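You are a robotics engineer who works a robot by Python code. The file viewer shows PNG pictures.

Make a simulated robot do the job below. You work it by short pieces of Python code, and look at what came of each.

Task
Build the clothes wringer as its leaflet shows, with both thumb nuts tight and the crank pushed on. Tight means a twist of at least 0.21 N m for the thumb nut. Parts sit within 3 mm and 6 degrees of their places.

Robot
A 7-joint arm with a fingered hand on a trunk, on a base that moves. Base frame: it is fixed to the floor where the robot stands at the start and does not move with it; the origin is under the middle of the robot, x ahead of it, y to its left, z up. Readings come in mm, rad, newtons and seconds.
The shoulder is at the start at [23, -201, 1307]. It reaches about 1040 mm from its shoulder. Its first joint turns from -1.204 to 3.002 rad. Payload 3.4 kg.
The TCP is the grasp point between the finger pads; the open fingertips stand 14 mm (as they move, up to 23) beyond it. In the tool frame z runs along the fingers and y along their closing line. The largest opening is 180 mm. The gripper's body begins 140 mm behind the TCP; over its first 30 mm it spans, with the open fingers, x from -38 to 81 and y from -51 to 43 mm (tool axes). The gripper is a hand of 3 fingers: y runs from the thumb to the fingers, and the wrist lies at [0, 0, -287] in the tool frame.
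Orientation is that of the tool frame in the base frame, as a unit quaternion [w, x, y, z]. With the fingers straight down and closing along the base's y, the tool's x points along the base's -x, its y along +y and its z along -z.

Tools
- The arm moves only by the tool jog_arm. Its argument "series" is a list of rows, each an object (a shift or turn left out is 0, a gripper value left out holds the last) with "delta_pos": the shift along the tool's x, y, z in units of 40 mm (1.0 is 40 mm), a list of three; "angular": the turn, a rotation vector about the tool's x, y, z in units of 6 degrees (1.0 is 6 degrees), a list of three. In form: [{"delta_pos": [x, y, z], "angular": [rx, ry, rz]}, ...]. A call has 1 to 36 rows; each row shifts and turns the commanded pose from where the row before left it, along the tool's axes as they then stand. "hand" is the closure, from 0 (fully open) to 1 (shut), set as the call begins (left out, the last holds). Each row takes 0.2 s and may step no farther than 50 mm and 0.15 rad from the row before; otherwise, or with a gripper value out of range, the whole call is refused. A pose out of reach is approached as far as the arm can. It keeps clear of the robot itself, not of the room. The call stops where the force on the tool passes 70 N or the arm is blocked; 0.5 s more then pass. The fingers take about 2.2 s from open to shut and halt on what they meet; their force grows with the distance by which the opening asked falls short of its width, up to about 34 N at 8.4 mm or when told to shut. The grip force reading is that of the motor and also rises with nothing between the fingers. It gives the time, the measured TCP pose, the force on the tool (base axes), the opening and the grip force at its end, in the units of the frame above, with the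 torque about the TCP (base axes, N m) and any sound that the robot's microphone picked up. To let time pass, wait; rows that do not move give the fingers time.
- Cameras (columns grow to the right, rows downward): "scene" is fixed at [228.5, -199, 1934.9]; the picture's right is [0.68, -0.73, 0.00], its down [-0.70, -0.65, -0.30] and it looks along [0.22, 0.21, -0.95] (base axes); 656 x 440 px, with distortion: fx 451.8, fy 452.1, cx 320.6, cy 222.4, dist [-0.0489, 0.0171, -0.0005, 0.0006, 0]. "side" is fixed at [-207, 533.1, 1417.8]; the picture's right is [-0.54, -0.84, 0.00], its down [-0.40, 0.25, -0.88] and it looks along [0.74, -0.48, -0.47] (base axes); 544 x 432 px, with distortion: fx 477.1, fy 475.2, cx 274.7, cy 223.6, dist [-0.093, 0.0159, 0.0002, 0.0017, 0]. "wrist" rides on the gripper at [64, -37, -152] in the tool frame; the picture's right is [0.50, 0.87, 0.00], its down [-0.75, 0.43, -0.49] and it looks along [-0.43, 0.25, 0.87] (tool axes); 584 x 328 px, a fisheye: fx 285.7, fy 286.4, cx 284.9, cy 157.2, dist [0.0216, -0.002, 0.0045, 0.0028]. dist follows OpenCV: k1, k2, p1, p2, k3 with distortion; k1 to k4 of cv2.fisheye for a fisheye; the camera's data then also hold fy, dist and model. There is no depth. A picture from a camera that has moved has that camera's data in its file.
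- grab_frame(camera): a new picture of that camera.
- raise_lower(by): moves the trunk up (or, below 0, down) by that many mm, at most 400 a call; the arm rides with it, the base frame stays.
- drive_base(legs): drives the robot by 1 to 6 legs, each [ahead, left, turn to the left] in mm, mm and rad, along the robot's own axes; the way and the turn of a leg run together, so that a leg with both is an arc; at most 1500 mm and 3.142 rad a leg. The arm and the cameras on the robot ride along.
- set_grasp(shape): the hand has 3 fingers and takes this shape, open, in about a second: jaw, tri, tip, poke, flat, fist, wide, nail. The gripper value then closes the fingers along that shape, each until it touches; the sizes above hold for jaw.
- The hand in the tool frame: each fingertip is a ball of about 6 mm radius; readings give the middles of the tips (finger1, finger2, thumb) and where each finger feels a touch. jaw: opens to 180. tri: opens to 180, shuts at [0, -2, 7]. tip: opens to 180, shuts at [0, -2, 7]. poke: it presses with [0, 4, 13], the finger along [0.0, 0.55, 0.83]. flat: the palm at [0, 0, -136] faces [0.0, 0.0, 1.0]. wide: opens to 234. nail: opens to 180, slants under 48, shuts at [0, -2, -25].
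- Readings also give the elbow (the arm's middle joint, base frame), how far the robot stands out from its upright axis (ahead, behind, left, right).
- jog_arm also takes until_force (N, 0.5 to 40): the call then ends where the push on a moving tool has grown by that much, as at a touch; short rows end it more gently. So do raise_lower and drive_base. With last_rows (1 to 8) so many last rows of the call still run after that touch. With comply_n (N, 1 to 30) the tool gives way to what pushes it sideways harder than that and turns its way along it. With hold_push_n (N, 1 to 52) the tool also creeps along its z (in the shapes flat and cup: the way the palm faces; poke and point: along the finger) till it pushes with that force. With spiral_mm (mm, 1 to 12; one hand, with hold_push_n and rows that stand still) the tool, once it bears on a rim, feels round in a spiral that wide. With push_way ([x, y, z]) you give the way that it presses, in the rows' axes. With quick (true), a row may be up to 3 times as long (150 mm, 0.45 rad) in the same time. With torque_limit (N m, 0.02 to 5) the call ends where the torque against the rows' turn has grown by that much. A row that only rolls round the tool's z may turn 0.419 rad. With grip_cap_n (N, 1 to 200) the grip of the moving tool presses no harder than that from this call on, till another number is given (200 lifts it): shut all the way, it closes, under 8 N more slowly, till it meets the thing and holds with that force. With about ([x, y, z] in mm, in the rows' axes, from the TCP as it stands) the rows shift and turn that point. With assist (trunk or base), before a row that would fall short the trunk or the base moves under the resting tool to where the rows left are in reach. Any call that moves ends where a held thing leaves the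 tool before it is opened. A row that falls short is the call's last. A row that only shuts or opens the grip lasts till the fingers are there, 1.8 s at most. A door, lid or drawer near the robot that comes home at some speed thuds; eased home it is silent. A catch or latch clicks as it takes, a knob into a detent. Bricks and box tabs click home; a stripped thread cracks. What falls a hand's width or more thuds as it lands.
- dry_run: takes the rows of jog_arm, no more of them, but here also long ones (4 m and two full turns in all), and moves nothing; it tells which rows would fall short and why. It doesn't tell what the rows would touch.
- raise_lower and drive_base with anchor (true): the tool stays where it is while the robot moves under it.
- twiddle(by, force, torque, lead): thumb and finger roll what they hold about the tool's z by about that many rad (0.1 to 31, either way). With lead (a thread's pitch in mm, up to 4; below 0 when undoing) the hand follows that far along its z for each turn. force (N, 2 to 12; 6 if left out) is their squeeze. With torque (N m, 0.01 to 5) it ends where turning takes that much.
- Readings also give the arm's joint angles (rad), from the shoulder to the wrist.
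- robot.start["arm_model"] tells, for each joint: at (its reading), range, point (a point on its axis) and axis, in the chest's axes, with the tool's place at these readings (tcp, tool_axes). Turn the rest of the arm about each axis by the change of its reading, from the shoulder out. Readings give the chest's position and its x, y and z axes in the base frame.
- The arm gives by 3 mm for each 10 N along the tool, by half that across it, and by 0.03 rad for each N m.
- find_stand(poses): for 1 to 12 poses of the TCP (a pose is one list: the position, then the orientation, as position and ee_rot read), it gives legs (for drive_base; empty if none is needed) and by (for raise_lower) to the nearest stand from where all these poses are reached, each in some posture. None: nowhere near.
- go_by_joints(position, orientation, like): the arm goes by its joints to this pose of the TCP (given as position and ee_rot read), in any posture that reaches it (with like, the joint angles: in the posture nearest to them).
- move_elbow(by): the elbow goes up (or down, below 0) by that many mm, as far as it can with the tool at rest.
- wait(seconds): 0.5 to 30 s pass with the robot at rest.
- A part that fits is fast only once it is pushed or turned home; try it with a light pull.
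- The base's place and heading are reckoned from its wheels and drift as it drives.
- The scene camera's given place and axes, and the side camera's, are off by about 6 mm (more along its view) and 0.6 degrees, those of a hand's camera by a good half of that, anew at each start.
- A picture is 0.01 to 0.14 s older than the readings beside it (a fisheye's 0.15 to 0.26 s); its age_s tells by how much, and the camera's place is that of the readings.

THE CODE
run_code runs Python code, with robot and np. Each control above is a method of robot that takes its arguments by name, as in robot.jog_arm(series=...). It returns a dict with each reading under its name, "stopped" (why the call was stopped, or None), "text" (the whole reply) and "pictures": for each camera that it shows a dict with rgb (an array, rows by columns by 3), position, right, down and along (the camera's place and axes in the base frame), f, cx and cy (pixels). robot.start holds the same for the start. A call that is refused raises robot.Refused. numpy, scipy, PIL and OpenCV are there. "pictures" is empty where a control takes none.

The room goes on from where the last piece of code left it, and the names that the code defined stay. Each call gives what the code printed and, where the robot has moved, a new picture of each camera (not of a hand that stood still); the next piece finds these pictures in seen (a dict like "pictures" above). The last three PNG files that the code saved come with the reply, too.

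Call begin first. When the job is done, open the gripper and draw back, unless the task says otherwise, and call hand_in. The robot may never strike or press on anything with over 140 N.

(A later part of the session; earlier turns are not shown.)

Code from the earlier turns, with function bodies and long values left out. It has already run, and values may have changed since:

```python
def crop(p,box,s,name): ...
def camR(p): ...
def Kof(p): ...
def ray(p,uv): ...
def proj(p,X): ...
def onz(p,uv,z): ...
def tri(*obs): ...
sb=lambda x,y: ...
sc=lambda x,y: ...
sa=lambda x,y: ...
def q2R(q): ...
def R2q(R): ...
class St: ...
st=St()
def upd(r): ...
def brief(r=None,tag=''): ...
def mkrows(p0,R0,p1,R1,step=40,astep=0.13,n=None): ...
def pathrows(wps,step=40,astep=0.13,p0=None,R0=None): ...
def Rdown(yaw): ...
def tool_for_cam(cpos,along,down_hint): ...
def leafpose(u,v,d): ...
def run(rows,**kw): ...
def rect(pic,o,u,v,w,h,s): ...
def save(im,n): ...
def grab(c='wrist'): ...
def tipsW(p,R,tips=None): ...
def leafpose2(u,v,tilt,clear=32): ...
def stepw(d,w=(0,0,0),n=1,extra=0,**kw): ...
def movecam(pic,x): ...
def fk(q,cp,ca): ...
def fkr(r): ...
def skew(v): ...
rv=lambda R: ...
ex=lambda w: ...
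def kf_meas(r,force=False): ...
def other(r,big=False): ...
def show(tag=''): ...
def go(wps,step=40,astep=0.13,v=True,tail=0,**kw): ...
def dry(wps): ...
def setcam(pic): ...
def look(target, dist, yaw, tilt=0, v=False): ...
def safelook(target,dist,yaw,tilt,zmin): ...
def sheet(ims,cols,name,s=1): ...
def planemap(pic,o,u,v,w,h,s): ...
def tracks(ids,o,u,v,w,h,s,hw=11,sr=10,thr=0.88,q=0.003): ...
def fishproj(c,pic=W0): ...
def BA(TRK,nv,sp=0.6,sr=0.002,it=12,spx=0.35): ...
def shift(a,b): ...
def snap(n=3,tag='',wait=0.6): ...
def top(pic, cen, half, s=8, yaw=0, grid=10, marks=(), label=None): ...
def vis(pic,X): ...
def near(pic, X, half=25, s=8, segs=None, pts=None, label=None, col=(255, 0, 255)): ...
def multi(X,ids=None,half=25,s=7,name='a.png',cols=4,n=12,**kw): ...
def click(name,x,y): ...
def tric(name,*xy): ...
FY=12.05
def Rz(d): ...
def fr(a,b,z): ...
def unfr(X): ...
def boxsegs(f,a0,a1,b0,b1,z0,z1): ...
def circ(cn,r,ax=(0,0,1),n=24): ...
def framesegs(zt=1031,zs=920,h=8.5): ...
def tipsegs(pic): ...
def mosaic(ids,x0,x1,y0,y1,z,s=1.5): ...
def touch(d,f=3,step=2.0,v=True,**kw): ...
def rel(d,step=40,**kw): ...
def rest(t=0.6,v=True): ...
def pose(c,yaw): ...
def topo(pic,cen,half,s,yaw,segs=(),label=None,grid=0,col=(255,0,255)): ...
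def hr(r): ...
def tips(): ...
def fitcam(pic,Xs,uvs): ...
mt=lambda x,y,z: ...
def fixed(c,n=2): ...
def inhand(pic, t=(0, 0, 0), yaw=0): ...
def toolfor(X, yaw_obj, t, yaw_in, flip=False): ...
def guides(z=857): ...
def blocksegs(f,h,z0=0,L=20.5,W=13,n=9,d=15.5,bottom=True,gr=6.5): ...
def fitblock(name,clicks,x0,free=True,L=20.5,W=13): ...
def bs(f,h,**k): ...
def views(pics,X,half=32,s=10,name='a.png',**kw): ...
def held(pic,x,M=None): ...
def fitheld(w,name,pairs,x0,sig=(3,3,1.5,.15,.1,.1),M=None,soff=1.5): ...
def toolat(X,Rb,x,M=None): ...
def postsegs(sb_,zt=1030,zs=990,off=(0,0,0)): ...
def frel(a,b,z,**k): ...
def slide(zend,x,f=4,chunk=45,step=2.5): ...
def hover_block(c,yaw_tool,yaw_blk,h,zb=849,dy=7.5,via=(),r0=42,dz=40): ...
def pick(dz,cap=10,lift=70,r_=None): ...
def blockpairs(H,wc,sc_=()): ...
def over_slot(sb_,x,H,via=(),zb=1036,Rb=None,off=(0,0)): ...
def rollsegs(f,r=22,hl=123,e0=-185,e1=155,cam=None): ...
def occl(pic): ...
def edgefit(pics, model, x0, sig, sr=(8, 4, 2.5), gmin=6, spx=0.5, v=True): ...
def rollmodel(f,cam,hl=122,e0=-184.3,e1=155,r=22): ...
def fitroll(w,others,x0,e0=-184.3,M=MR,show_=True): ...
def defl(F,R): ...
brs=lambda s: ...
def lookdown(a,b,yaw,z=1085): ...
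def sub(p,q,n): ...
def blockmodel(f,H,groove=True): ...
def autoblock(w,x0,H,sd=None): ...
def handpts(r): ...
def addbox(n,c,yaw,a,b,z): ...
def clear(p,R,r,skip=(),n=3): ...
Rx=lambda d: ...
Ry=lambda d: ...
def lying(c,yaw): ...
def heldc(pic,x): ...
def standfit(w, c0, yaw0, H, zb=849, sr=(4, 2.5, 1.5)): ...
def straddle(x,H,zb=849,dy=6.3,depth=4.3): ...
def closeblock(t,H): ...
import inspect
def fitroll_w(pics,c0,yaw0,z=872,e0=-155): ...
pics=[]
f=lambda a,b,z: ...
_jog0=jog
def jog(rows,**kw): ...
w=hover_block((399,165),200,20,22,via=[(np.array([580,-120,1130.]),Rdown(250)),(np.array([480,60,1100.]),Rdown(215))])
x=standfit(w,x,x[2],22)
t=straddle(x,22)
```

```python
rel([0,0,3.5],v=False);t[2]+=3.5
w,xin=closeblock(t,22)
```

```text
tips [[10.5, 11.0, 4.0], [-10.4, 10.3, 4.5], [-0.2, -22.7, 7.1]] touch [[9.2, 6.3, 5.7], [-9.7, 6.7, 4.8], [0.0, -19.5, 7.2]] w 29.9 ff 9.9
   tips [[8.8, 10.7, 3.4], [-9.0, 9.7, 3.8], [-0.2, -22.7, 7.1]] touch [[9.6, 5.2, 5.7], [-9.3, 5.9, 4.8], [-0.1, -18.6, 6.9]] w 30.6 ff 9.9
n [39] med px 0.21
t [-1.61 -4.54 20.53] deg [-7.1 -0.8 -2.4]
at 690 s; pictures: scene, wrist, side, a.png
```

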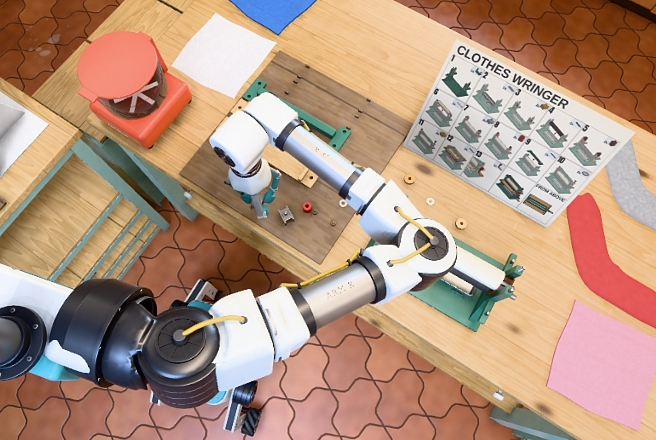

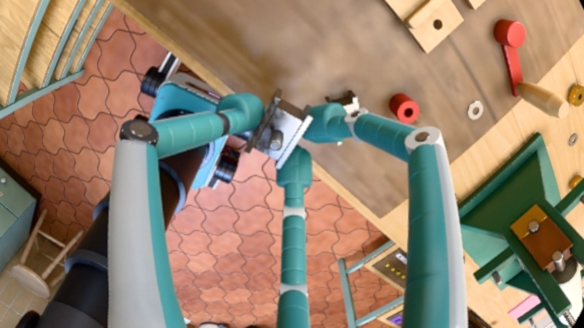

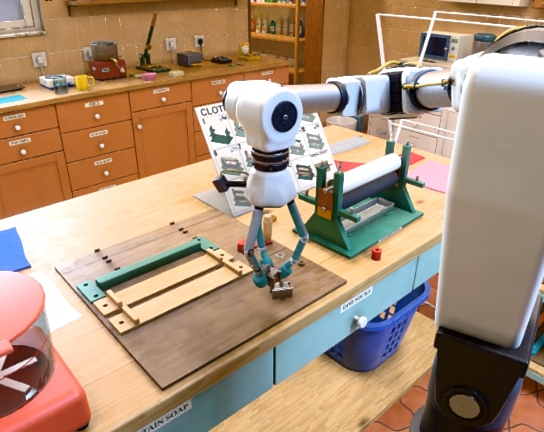

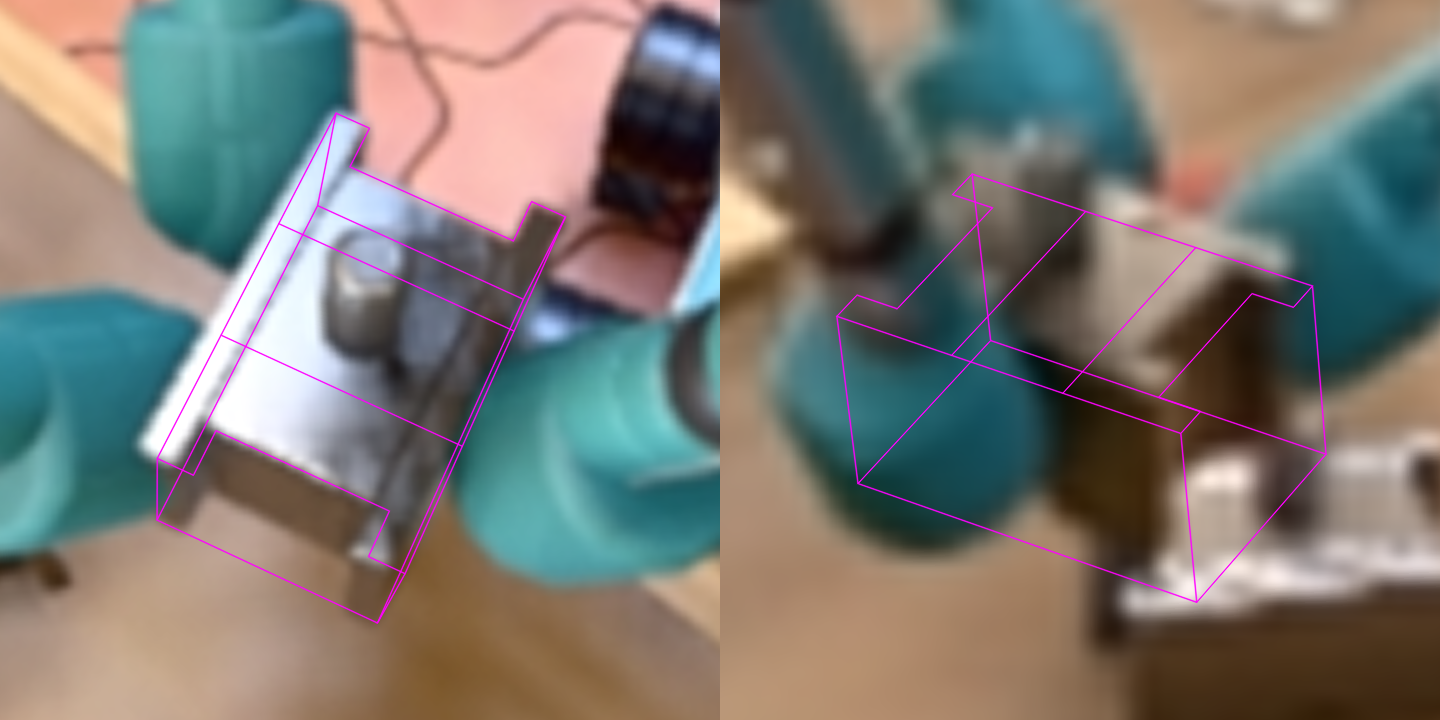

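```python
g=held(w,xin);views([w],g(0,0,14),half=32,s=16,name='b.png')
```

```text
at 690 s; pictures: b.png
```

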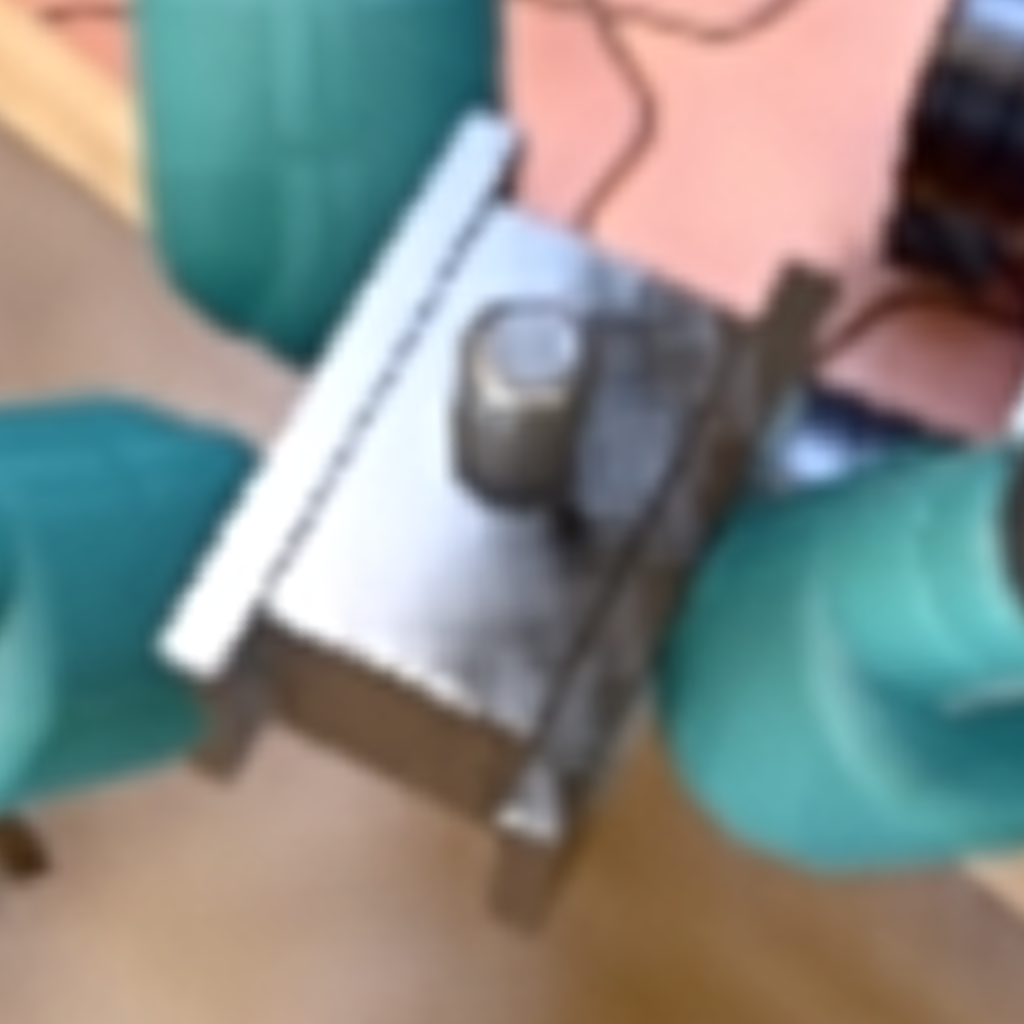

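```python
xin=fitheld(w,'b.png',blockpairs(22,[(472,106),(842,277),(155,655),(558,845),(263,607),(535,738),(492,200),(748,322),(540,935),(487,912),(232,785),(272,718)]),[-0.5,-5.3,20,-0.06,0,0])
xin=autoblock(w,xin,22) if False else xin
g=held(w,xin);views([w],g(0,0,14),half=32,s=12,name='b.png',segs=bs(g,22)[:1]+[circ(g(0,0,22),3.6),circ(g(0,0,34),2.6)])
w=over_slot(1,xin,22,via=[(np.array([430,120,1060.]),None),(np.array([500,20,1110.]),None)],off=(0,-0.4))
```

```text
t [-1.34 -5.25 19.65] deg [-3.3 -0.8 -0.3] off [0. 0.] +- [0.31 0.25 0.74] [0.6 0.6 0.3] res px [0.4 0.2 0.9 0.2 0.4 0.5 0.5 0.9 0.4 0.5 0.5 0.6]
every row is in reach
 t 693.1 est [ 564.  -102.7 1106.1] read [563.8, -102.0, 1105.9] F [0.4, -0.3, -0.4] T [0.0, 0.03, 0.02] w 30.6 ff 9.8 
    > touch: [[9.5, 5.8, 3.8], [-8.8, 5.7, 4.6], [0.7, -18.9, 6.3]]
 t 695.9 est [ 563.8 -103.3 1056.1] read [564.3, -102.8, 1058.2] F [0.2, -0.2, -0.7] T [0.0, -0.01, 0.02] w 30.6 ff 10.5 
    > touch: [[8.9, 5.8, 3.5], [-8.6, 5.5, 4.7], [-0.2, -18.9, 6.7]]
at 696 s; pictures: scene, wrist, side, b.png, a.png
```

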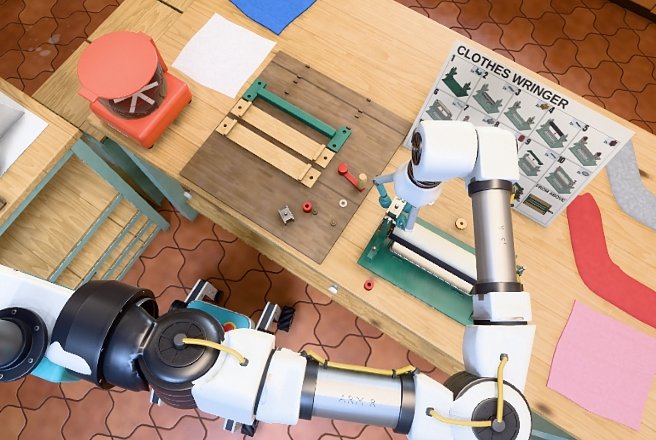

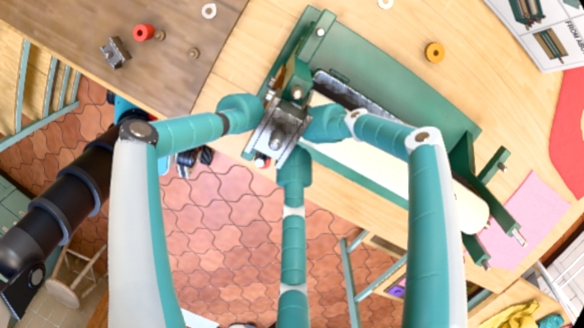

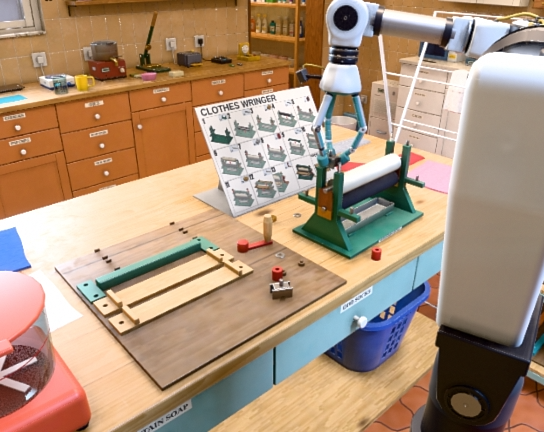

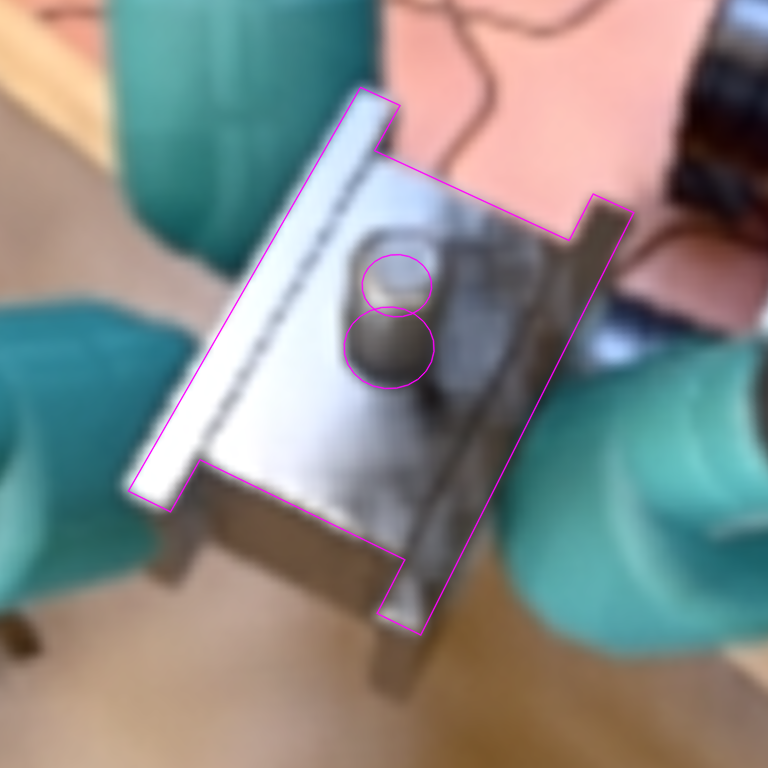

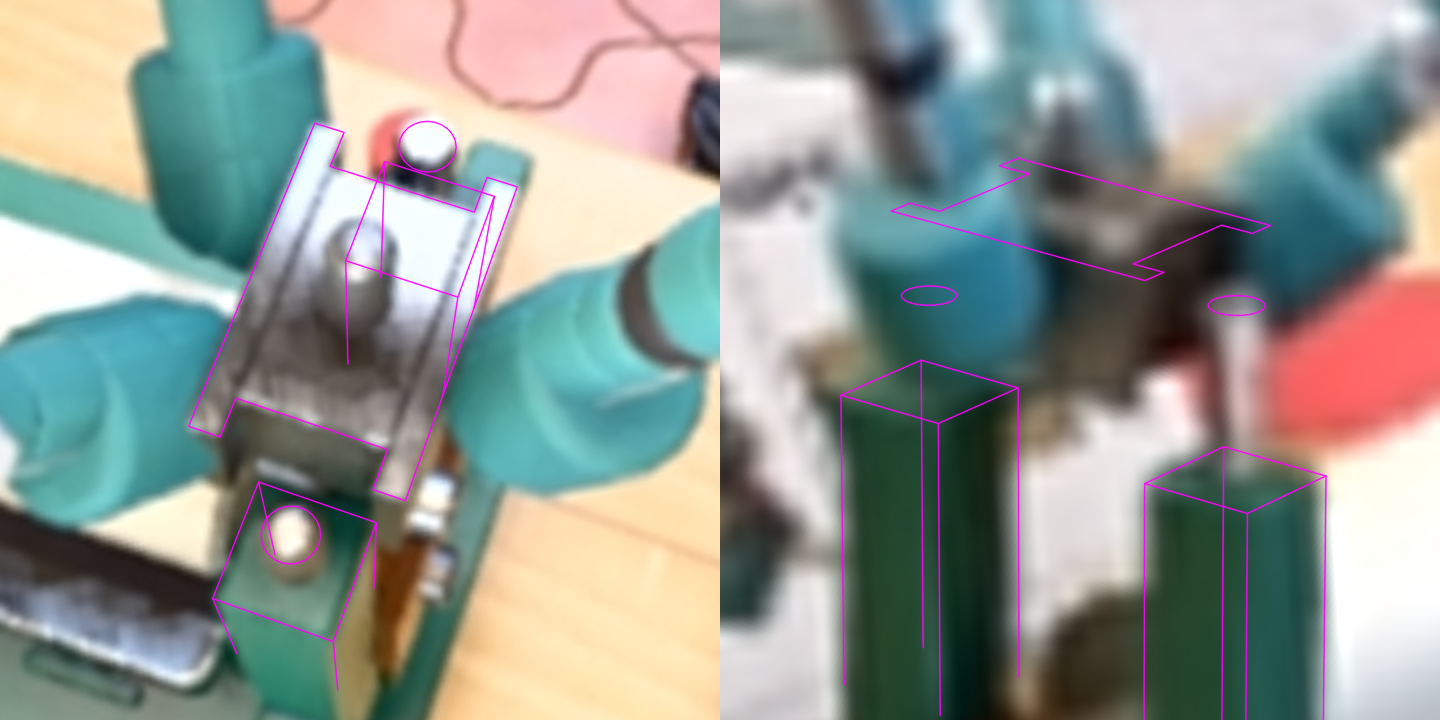

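```python
r=touch([0,0,-16],2.5,1.0);print(unfr(st.pe+st.Re@xin[:3]))
if not r['stopped']: r=slide(992,xin,f=2.5,step=1.0)
w=snap(3);g=held(w,xin)
views([w,fixed('side',3)],fr(0,138,1010),half=45,s=8,segs=bs(g,22)[:1]+postsegs(1))
```

```text
touch t 700.1 est [ 564.2 -103.9 1042.7] read [564.6, -104.5, 1042.7] F [-1.4, -0.4, -1.2] T [-0.03, 0.02, 0.04] w 30.1 ff 9.8 STOP:stopped in row 16: the force on the tool changed by as much as was asked; the commanded pose now lies on the row's line, as far along as the tool got
    > touch: [[8.7, 5.7, 5.3], [-7.6, 5.9, 4.6], [-0.3, -19.0, 7.1]]
[   0.478  137.043 1023.364]
at 701 s; pictures: scene, wrist, side, a.png
```

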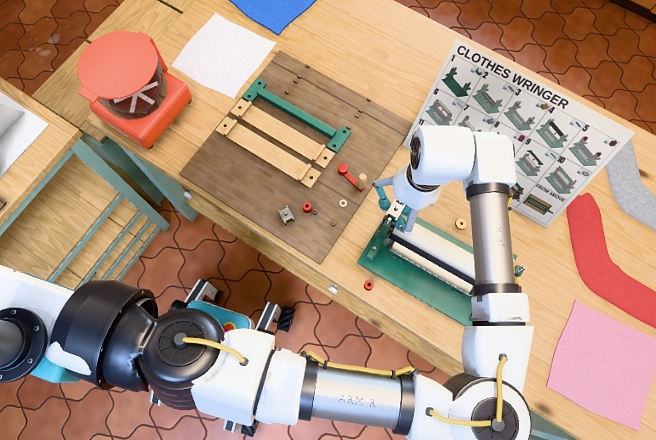

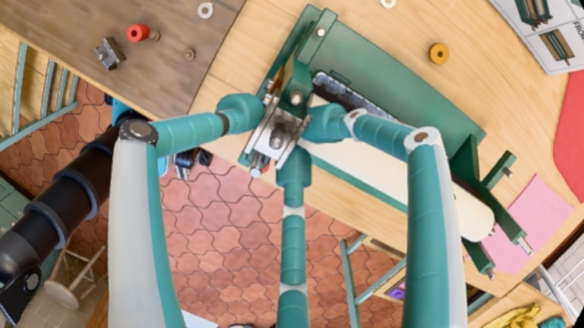

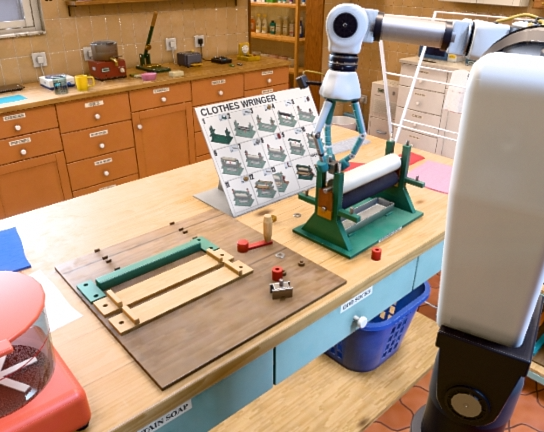

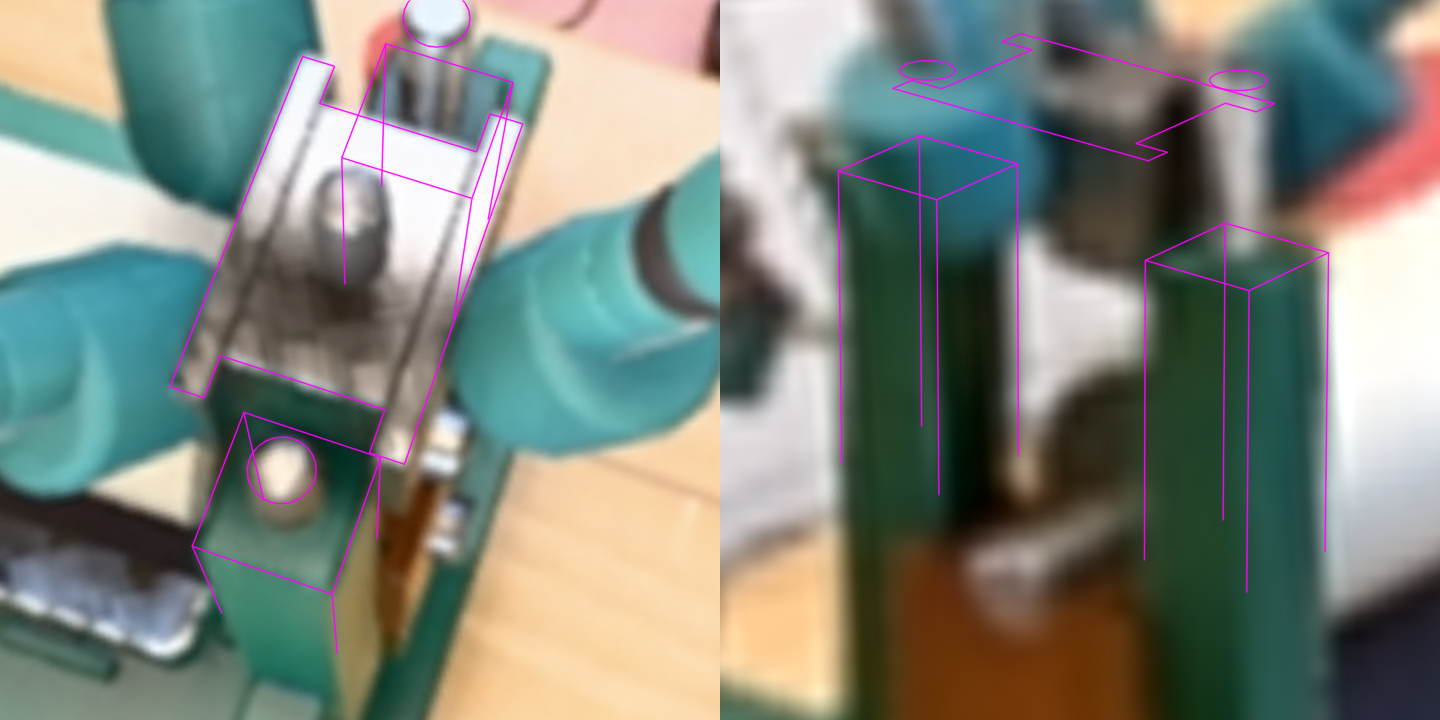

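```python
frel(-0.5,0.2,0,v=False)
r=slide(996.5,xin,f=3.5,step=1.2)
w=snap(3);g=held(w,xin)
views([w,fixed('side',3)],fr(0,138,1010),half=45,s=8,segs=bs(g,22)[:1]+postsegs(1))
```

```text
t 706.1 est [ 563.9 -103.8 1016.7] read [564.2, -103.8, 1017.5] F [-1.6, -1.0, -1.1] T [-0.01, 0.0, 0.04] w 30.1 ff 9.7 
    > touch: [[7.6, 7.5, 4.0], [-9.0, 7.0, 4.9], [0.3, -18.7, 6.6]]
   part at [  0.2 137.2 997.3]
 t 706.4 est [ 563.9 -103.8 1015.8] read [564.2, -103.9, 1017.3] F [-1.1, -0.3, -0.6] T [-0.02, 0.03, 0.02] w 30.1 ff 9.4 
    > touch: [[8.2, 7.0, 4.3], [-8.9, 7.0, 4.7], [0.1, -18.8, 7.3]]
   part at [  0.2 137.2 996.5]
at 707 s; pictures: scene, wrist, side, a.png
```

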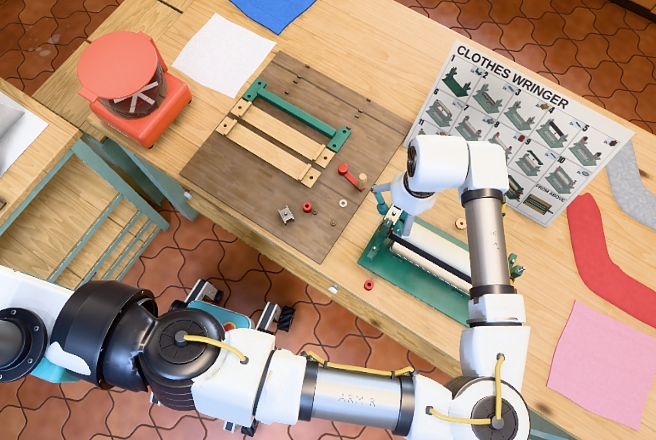

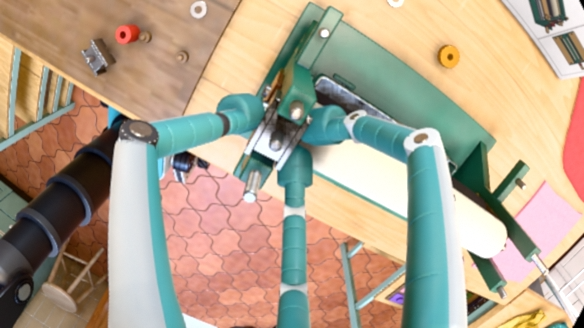

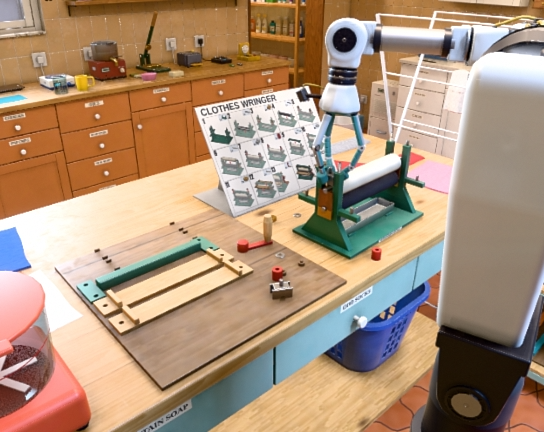

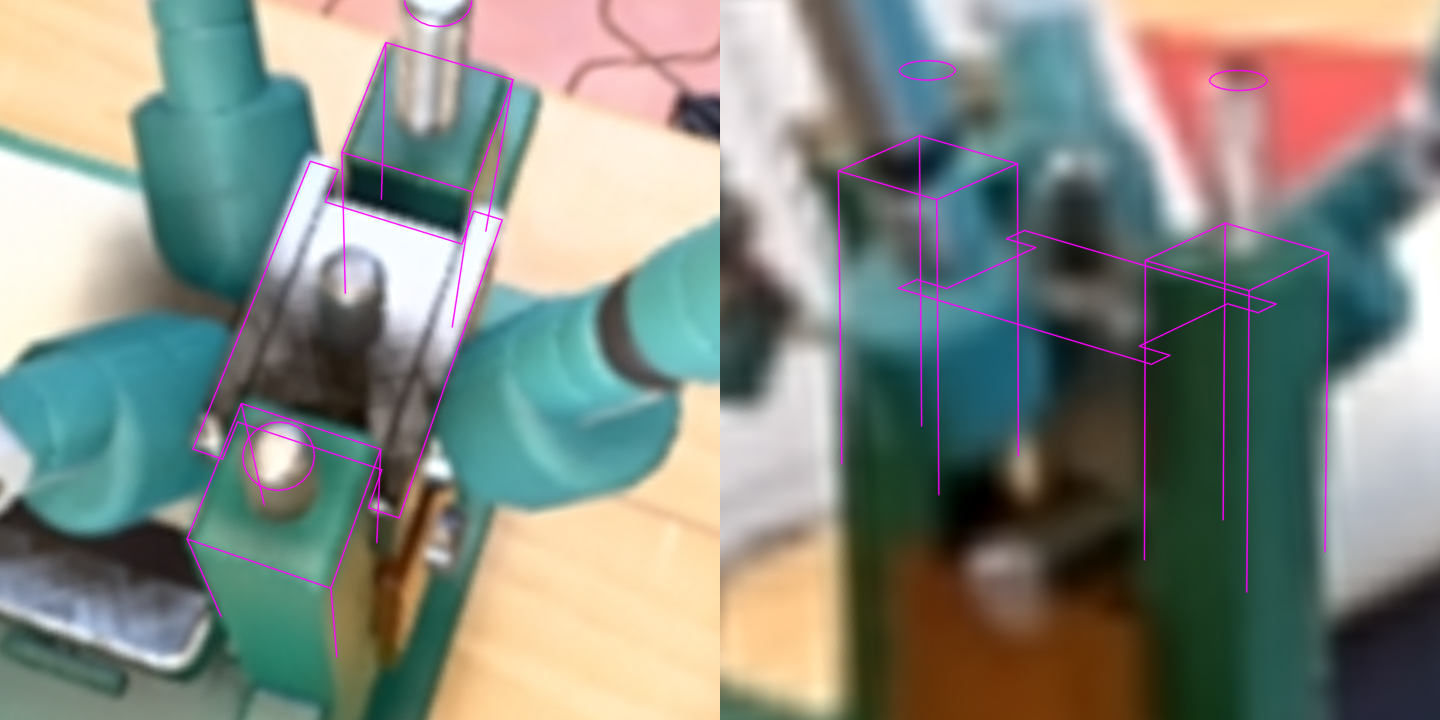

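```python
r=touch([0,0,-8],3,0.6);print(unfr(st.pe+st.Re@xin[:3]))
if r['stopped']: rel([0,0,0.8],v=False)
jog([{}],hand=hr(27));show()
rel([0,0,8],step=4,v=False);jog([{}],hand=hr(36))
rel([0,0,45],step=10,until_force=5,v=False);rel([0,0,30],step=20)
w=snap(3)
gm=lambda sb_:(lambda a,b,z:fr(a,b+sb_*138-0.5,z+982.3))
views([w,fixed('side',3),fixed('scene',3)],fr(0,138,1000),half=40,s=7,segs=bs(gm(1),22)[:1]+[circ(gm(1)(0,0,36),2.6)])
```

```text
!! position jump [ 1.8 -0.6  7.5]
touch t 708.7 est [ 566.  -104.8 1015.3] read [565.6, -104.9, 1015.3] F [-2.6, -0.4, -0.2] T [-0.05, 0.02, 0.04] w 30.1 ff 10.2 STOP:stopped in row 6: the force on the tool changed by as much as was asked; the commanded pose now lies on the row's line, as far along as the tool got
    > touch: [[7.7, 6.1, 4.0], [-7.5, 7.1, 5.0], [-0.5, -19.4, 7.1]]
[  2.01  135.747 995.992]
 t 710.6 est [ 565.3 -104.5 1016. ] read [564.7, -104.1, 1015.8] F [0.1, 0.3, -0.1] T [-0.02, 0.0, -0.02] w 42.0 ff 0.0 
 t 715.6 est [ 564.7 -104.3 1099. ] read [564.1, -103.9, 1099.2] F [-0.4, 0.6, -0.1] T [-0.01, -0.01, -0.03] w 59.8 ff 0.0
at 716 s; pictures: scene, wrist, side, a.png
```

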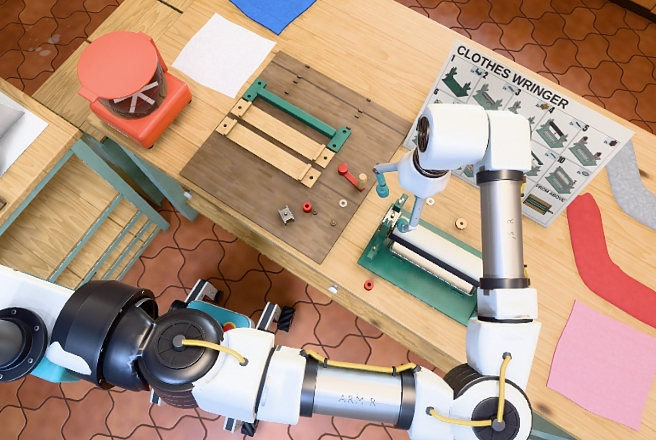

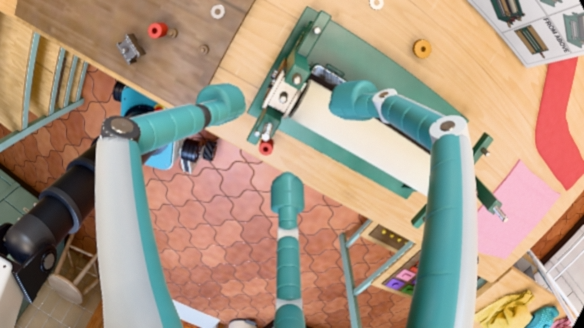

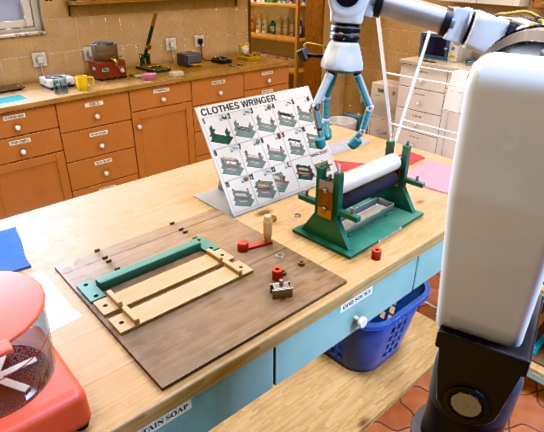

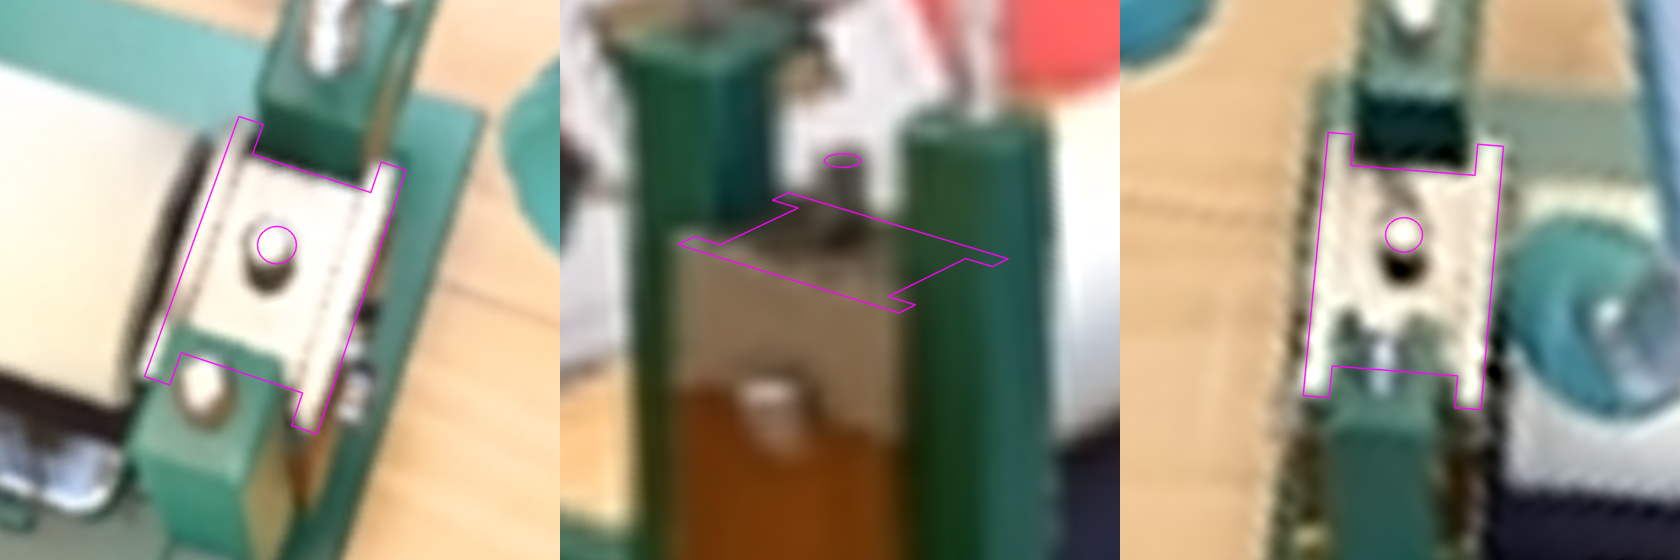

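```python
src=inspect.getsource(kf_meas).replace("4.5+3*np.sqrt(st.P[0,0])","4.5+3*np.sqrt(np.trace(st.P[:3,:3]))")
exec(src)
w=hover_block((436,112),260,80,22,via=[(np.array([500,20,1110.]),Rdown(225))])
x=standfit(w,(436,112),80,22)
x=standfit(w,x,x[2],22)
```

```text
every row is in reach
 t 718.7 est [443.5 111.5 957.9] read [443.6, 112.4, 958.3] F [-0.7, 0.0, 0.6] T [0.0, 0.0, 0.01] w 71.7 ff 0.0 
 t 720.1 est [442.4 110.2 907. ] read [441.1, 109.7, 906.3] F [0.2, 0.5, 0.8] T [-0.02, 0.0, 0.02] w 71.7 ff 0.1 
n [51] med px 0.19
block [435.03 110.86  72.05  -0.33]
n [49] med px 0.26
block [435.45 110.39  71.48  -1.63]
at 721 s; pictures: scene, wrist, side, a.png
```

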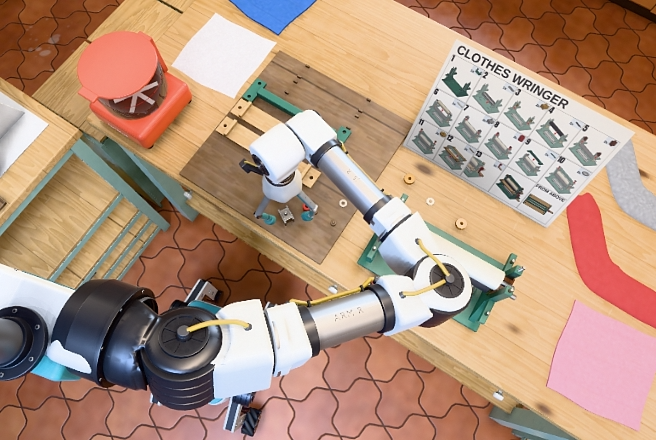

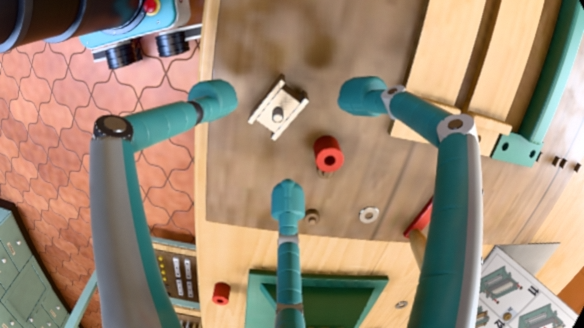

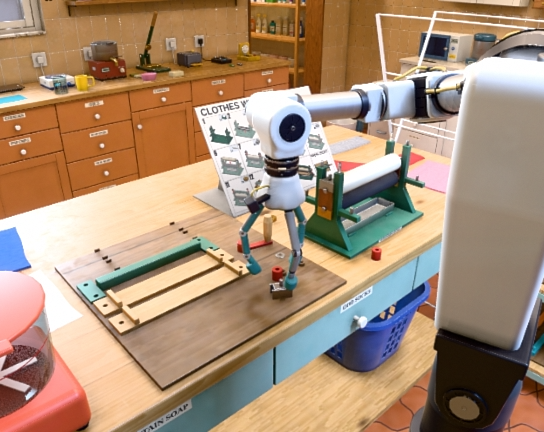

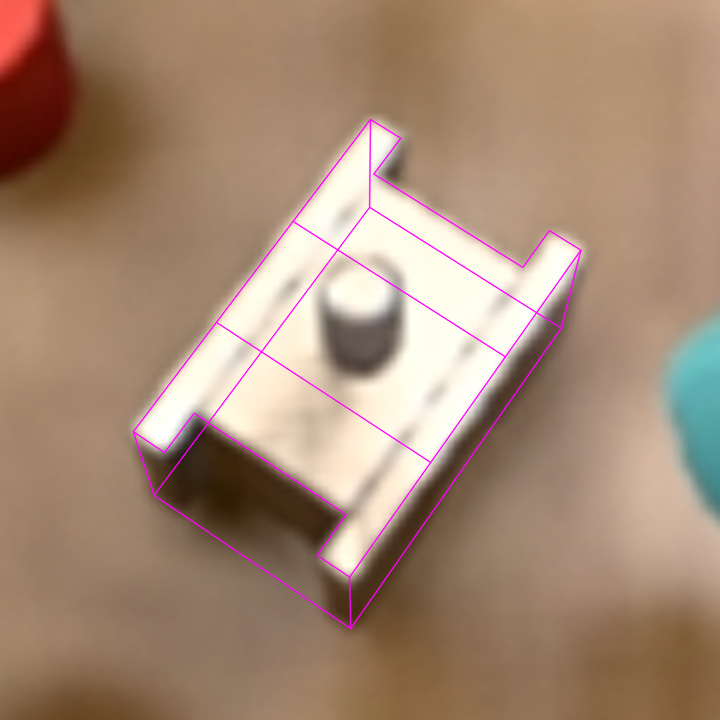

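```python
x=np.array([435.1,110.8,71.7,0])
t=straddle(x,22,depth=1.0)
```

```text
t 722.9 est [440.9 108.8 870. ] read [440.5, 108.8, 870.0] F [-0.8, -0.1, 0.6] T [-0.01, 0.0, -0.05] w 71.7 ff 0.0 
n [45] med px 0.27
block [435.18 110.63  71.56  -1.16]
in tool [-0.08 -6.03 22.17] yaw err -0.1408297278897095
at 725 s; pictures: scene, wrist, side, a.png
```

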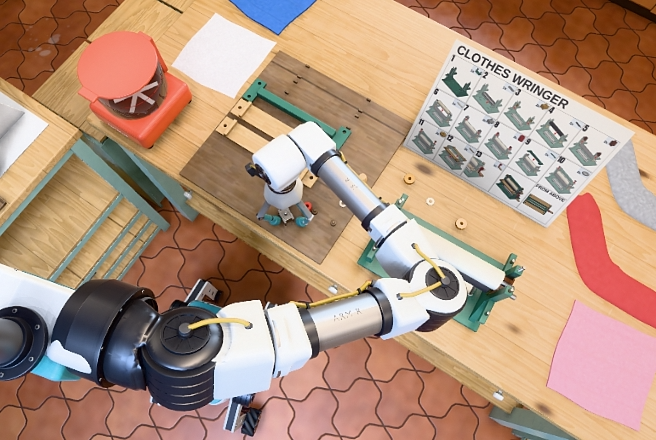

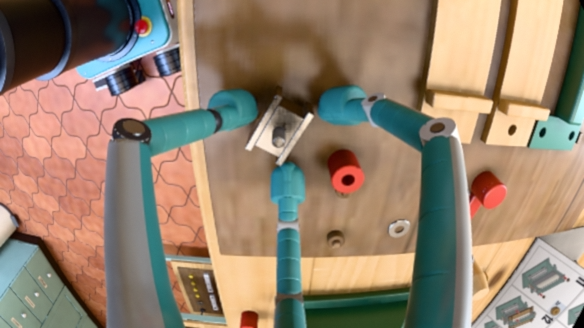

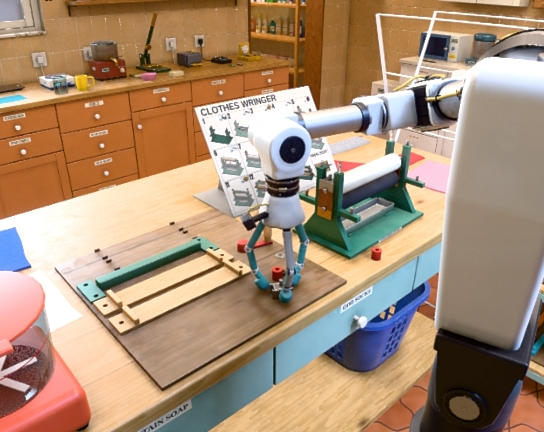

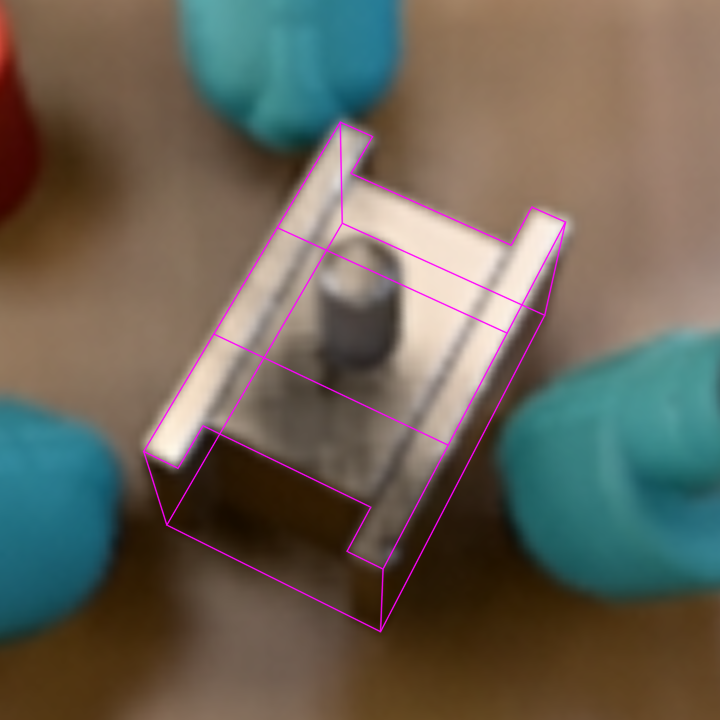

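```python
rel([0,0,-1.2],v=False);t[2]-=1.2
w,xa=closeblock(t,22)
g=held(w,xa);views([w],g(0,0,14),half=32,s=16,name='b.png')
```

```text
tips [[10.9, 8.6, 5.9], [-11.1, 9.4, 5.5], [-0.5, -24.0, 6.5]] touch [[10.7, 5.2, 5.0], [-11.3, 4.9, 5.1], [0.5, -19.9, 7.0]] w 30.7 ff 9.9
   tips [[10.5, 9.3, 4.4], [-8.7, 10.4, 5.0], [0.6, -24.7, 7.0]] touch [[9.8, 5.0, 4.9], [-8.4, 6.3, 5.5], [-0.1, -20.0, 6.9]] w 30.7 ff 9.7
n [42] med px 0.15
t [-1.1  -5.37 23.06] deg [-6.1  0.9 -2.5]
at 731 s; pictures: scene, wrist, side, a.png, b.png
```

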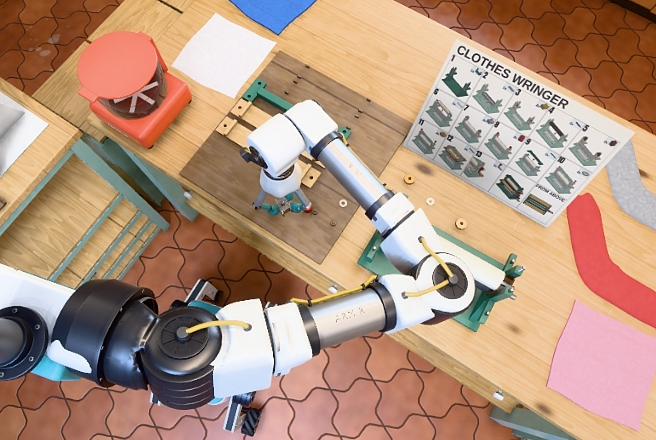

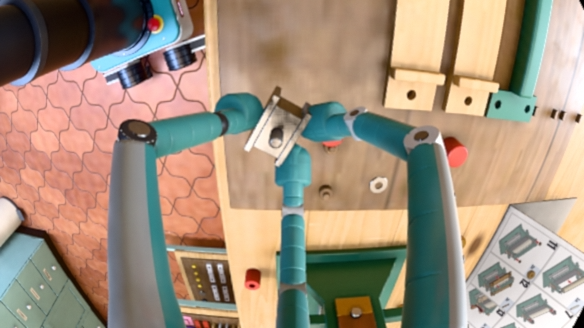

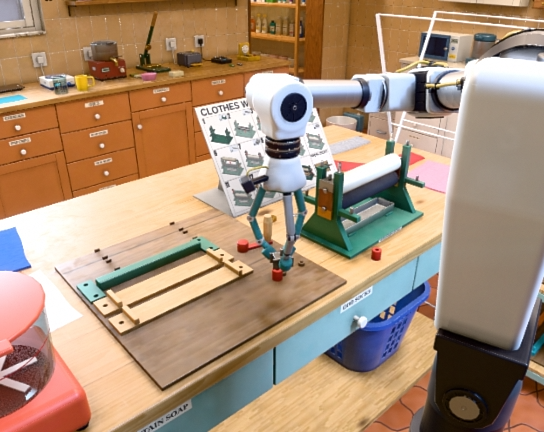

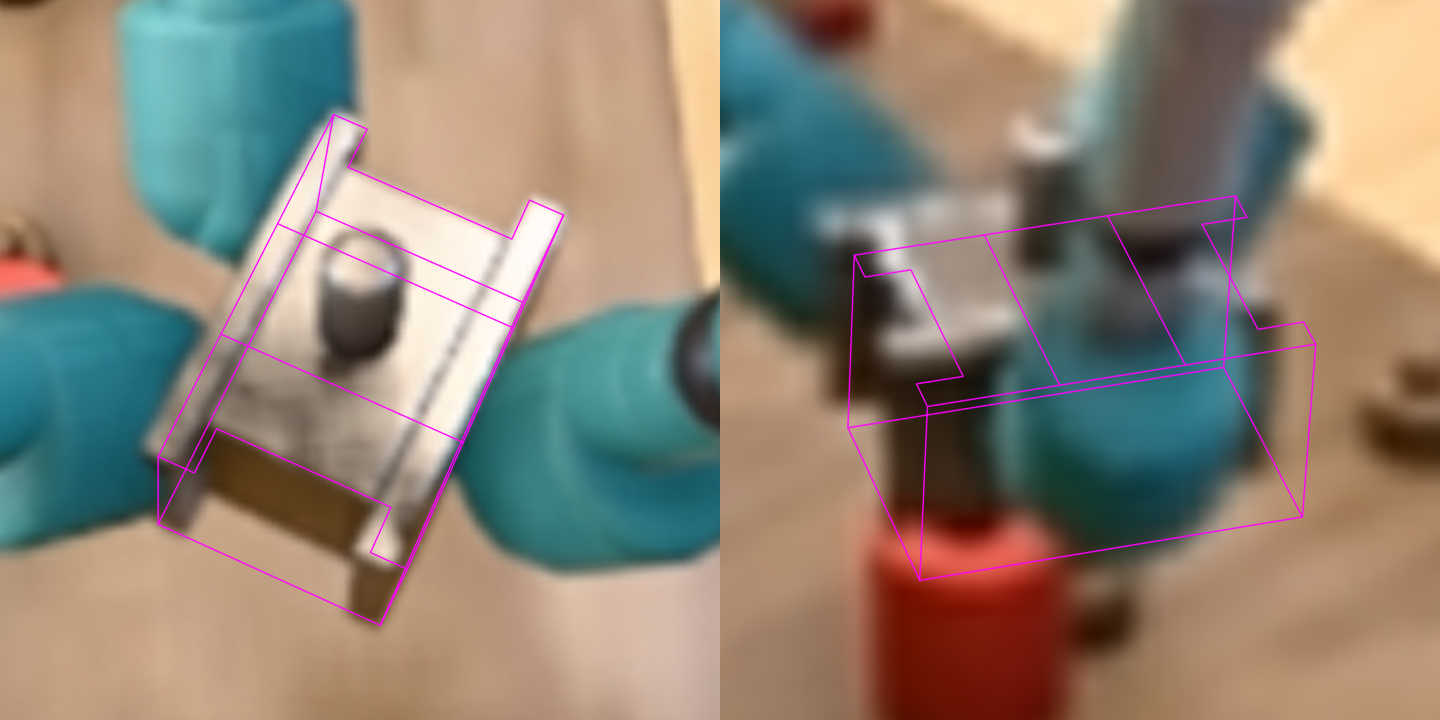

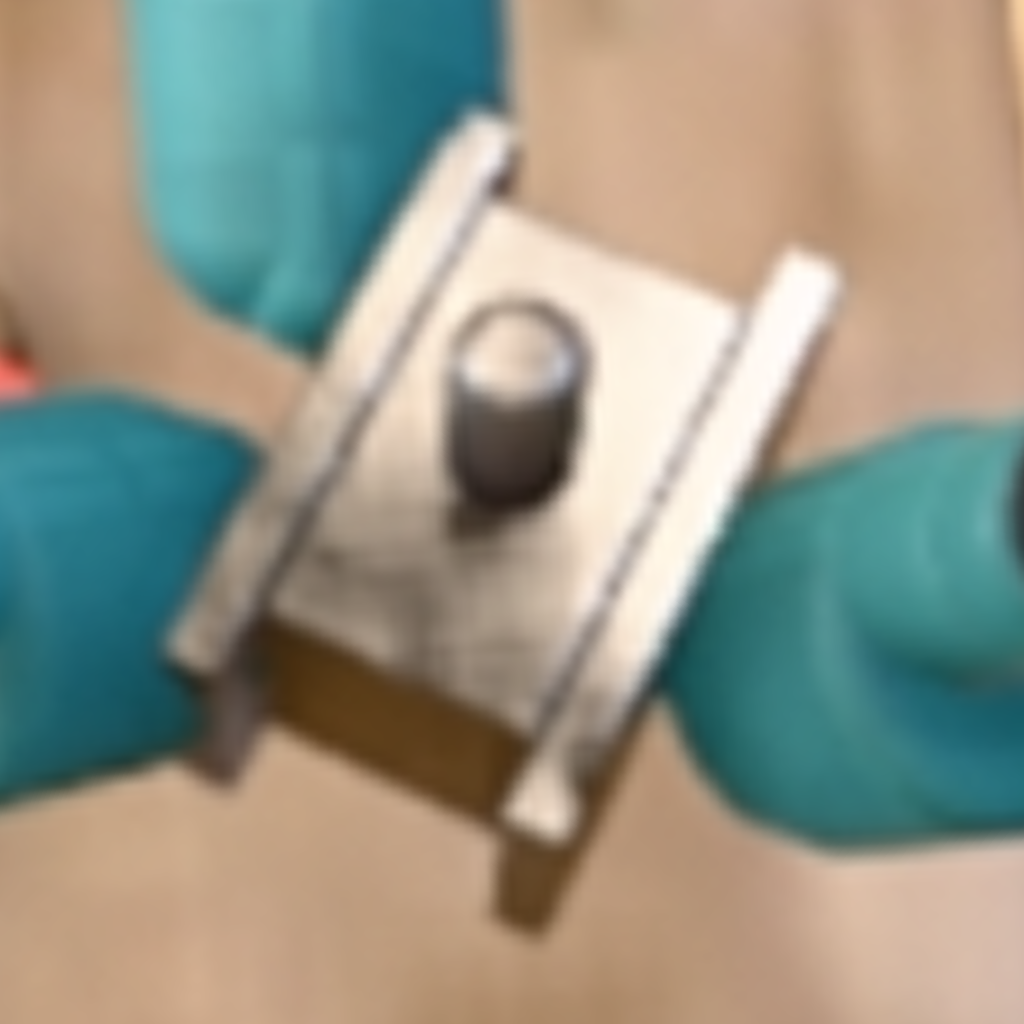

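```python
xin=fitheld(w,'b.png',blockpairs(22,[(472,108),(846,268),(165,652),(566,846),(267,606),(537,738),(490,200),(748,314),(542,942),(492,918),(232,792),(272,724)]),[-0.5,-5.8,21,-0.06,0,0])
w=over_slot(-1,xin,22,via=[(np.array([450,80,1080.]),None),(np.array([500,-60,1130.]),Rdown(225)),(fr(0,-60,1130),Rdown(200))],off=(0,-0.8))
```

```text
t [-0.42 -6.3  20.82] deg [-2.9  0.7 -0.5] off [0. 0.] +- [0.32 0.25 0.71] [0.6 0.6 0.3] res px [0.1 0.5 0.1 0.5 0.6 0.4 0.7 0.8 0.2 0.5 0.5 0.6]
every row is in reach
 t 735.6 est [ 621.2 -375.1 1107.1] read [621.2, -375.2, 1107.0] F [0.0, -0.3, -1.5] T [-0.06, -0.03, 0.0] w 29.7 ff 9.6 
    > touch: [[9.4, 5.3, 5.4], [-8.9, 5.0, 5.3], [0.2, -20.2, 7.1]]
 t 738.2 est [ 620.7 -374.5 1056.3] read [619.8, -373.8, 1055.9] F [-0.4, 0.6, -2.0] T [-0.05, -0.01, -0.01] w 30.4 ff 10.2 
    > touch: [[8.0, 6.2, 5.4], [-7.3, 6.4, 5.2], [-0.2, -19.7, 6.5]]
at 739 s; pictures: scene, wrist, side, a.png
```

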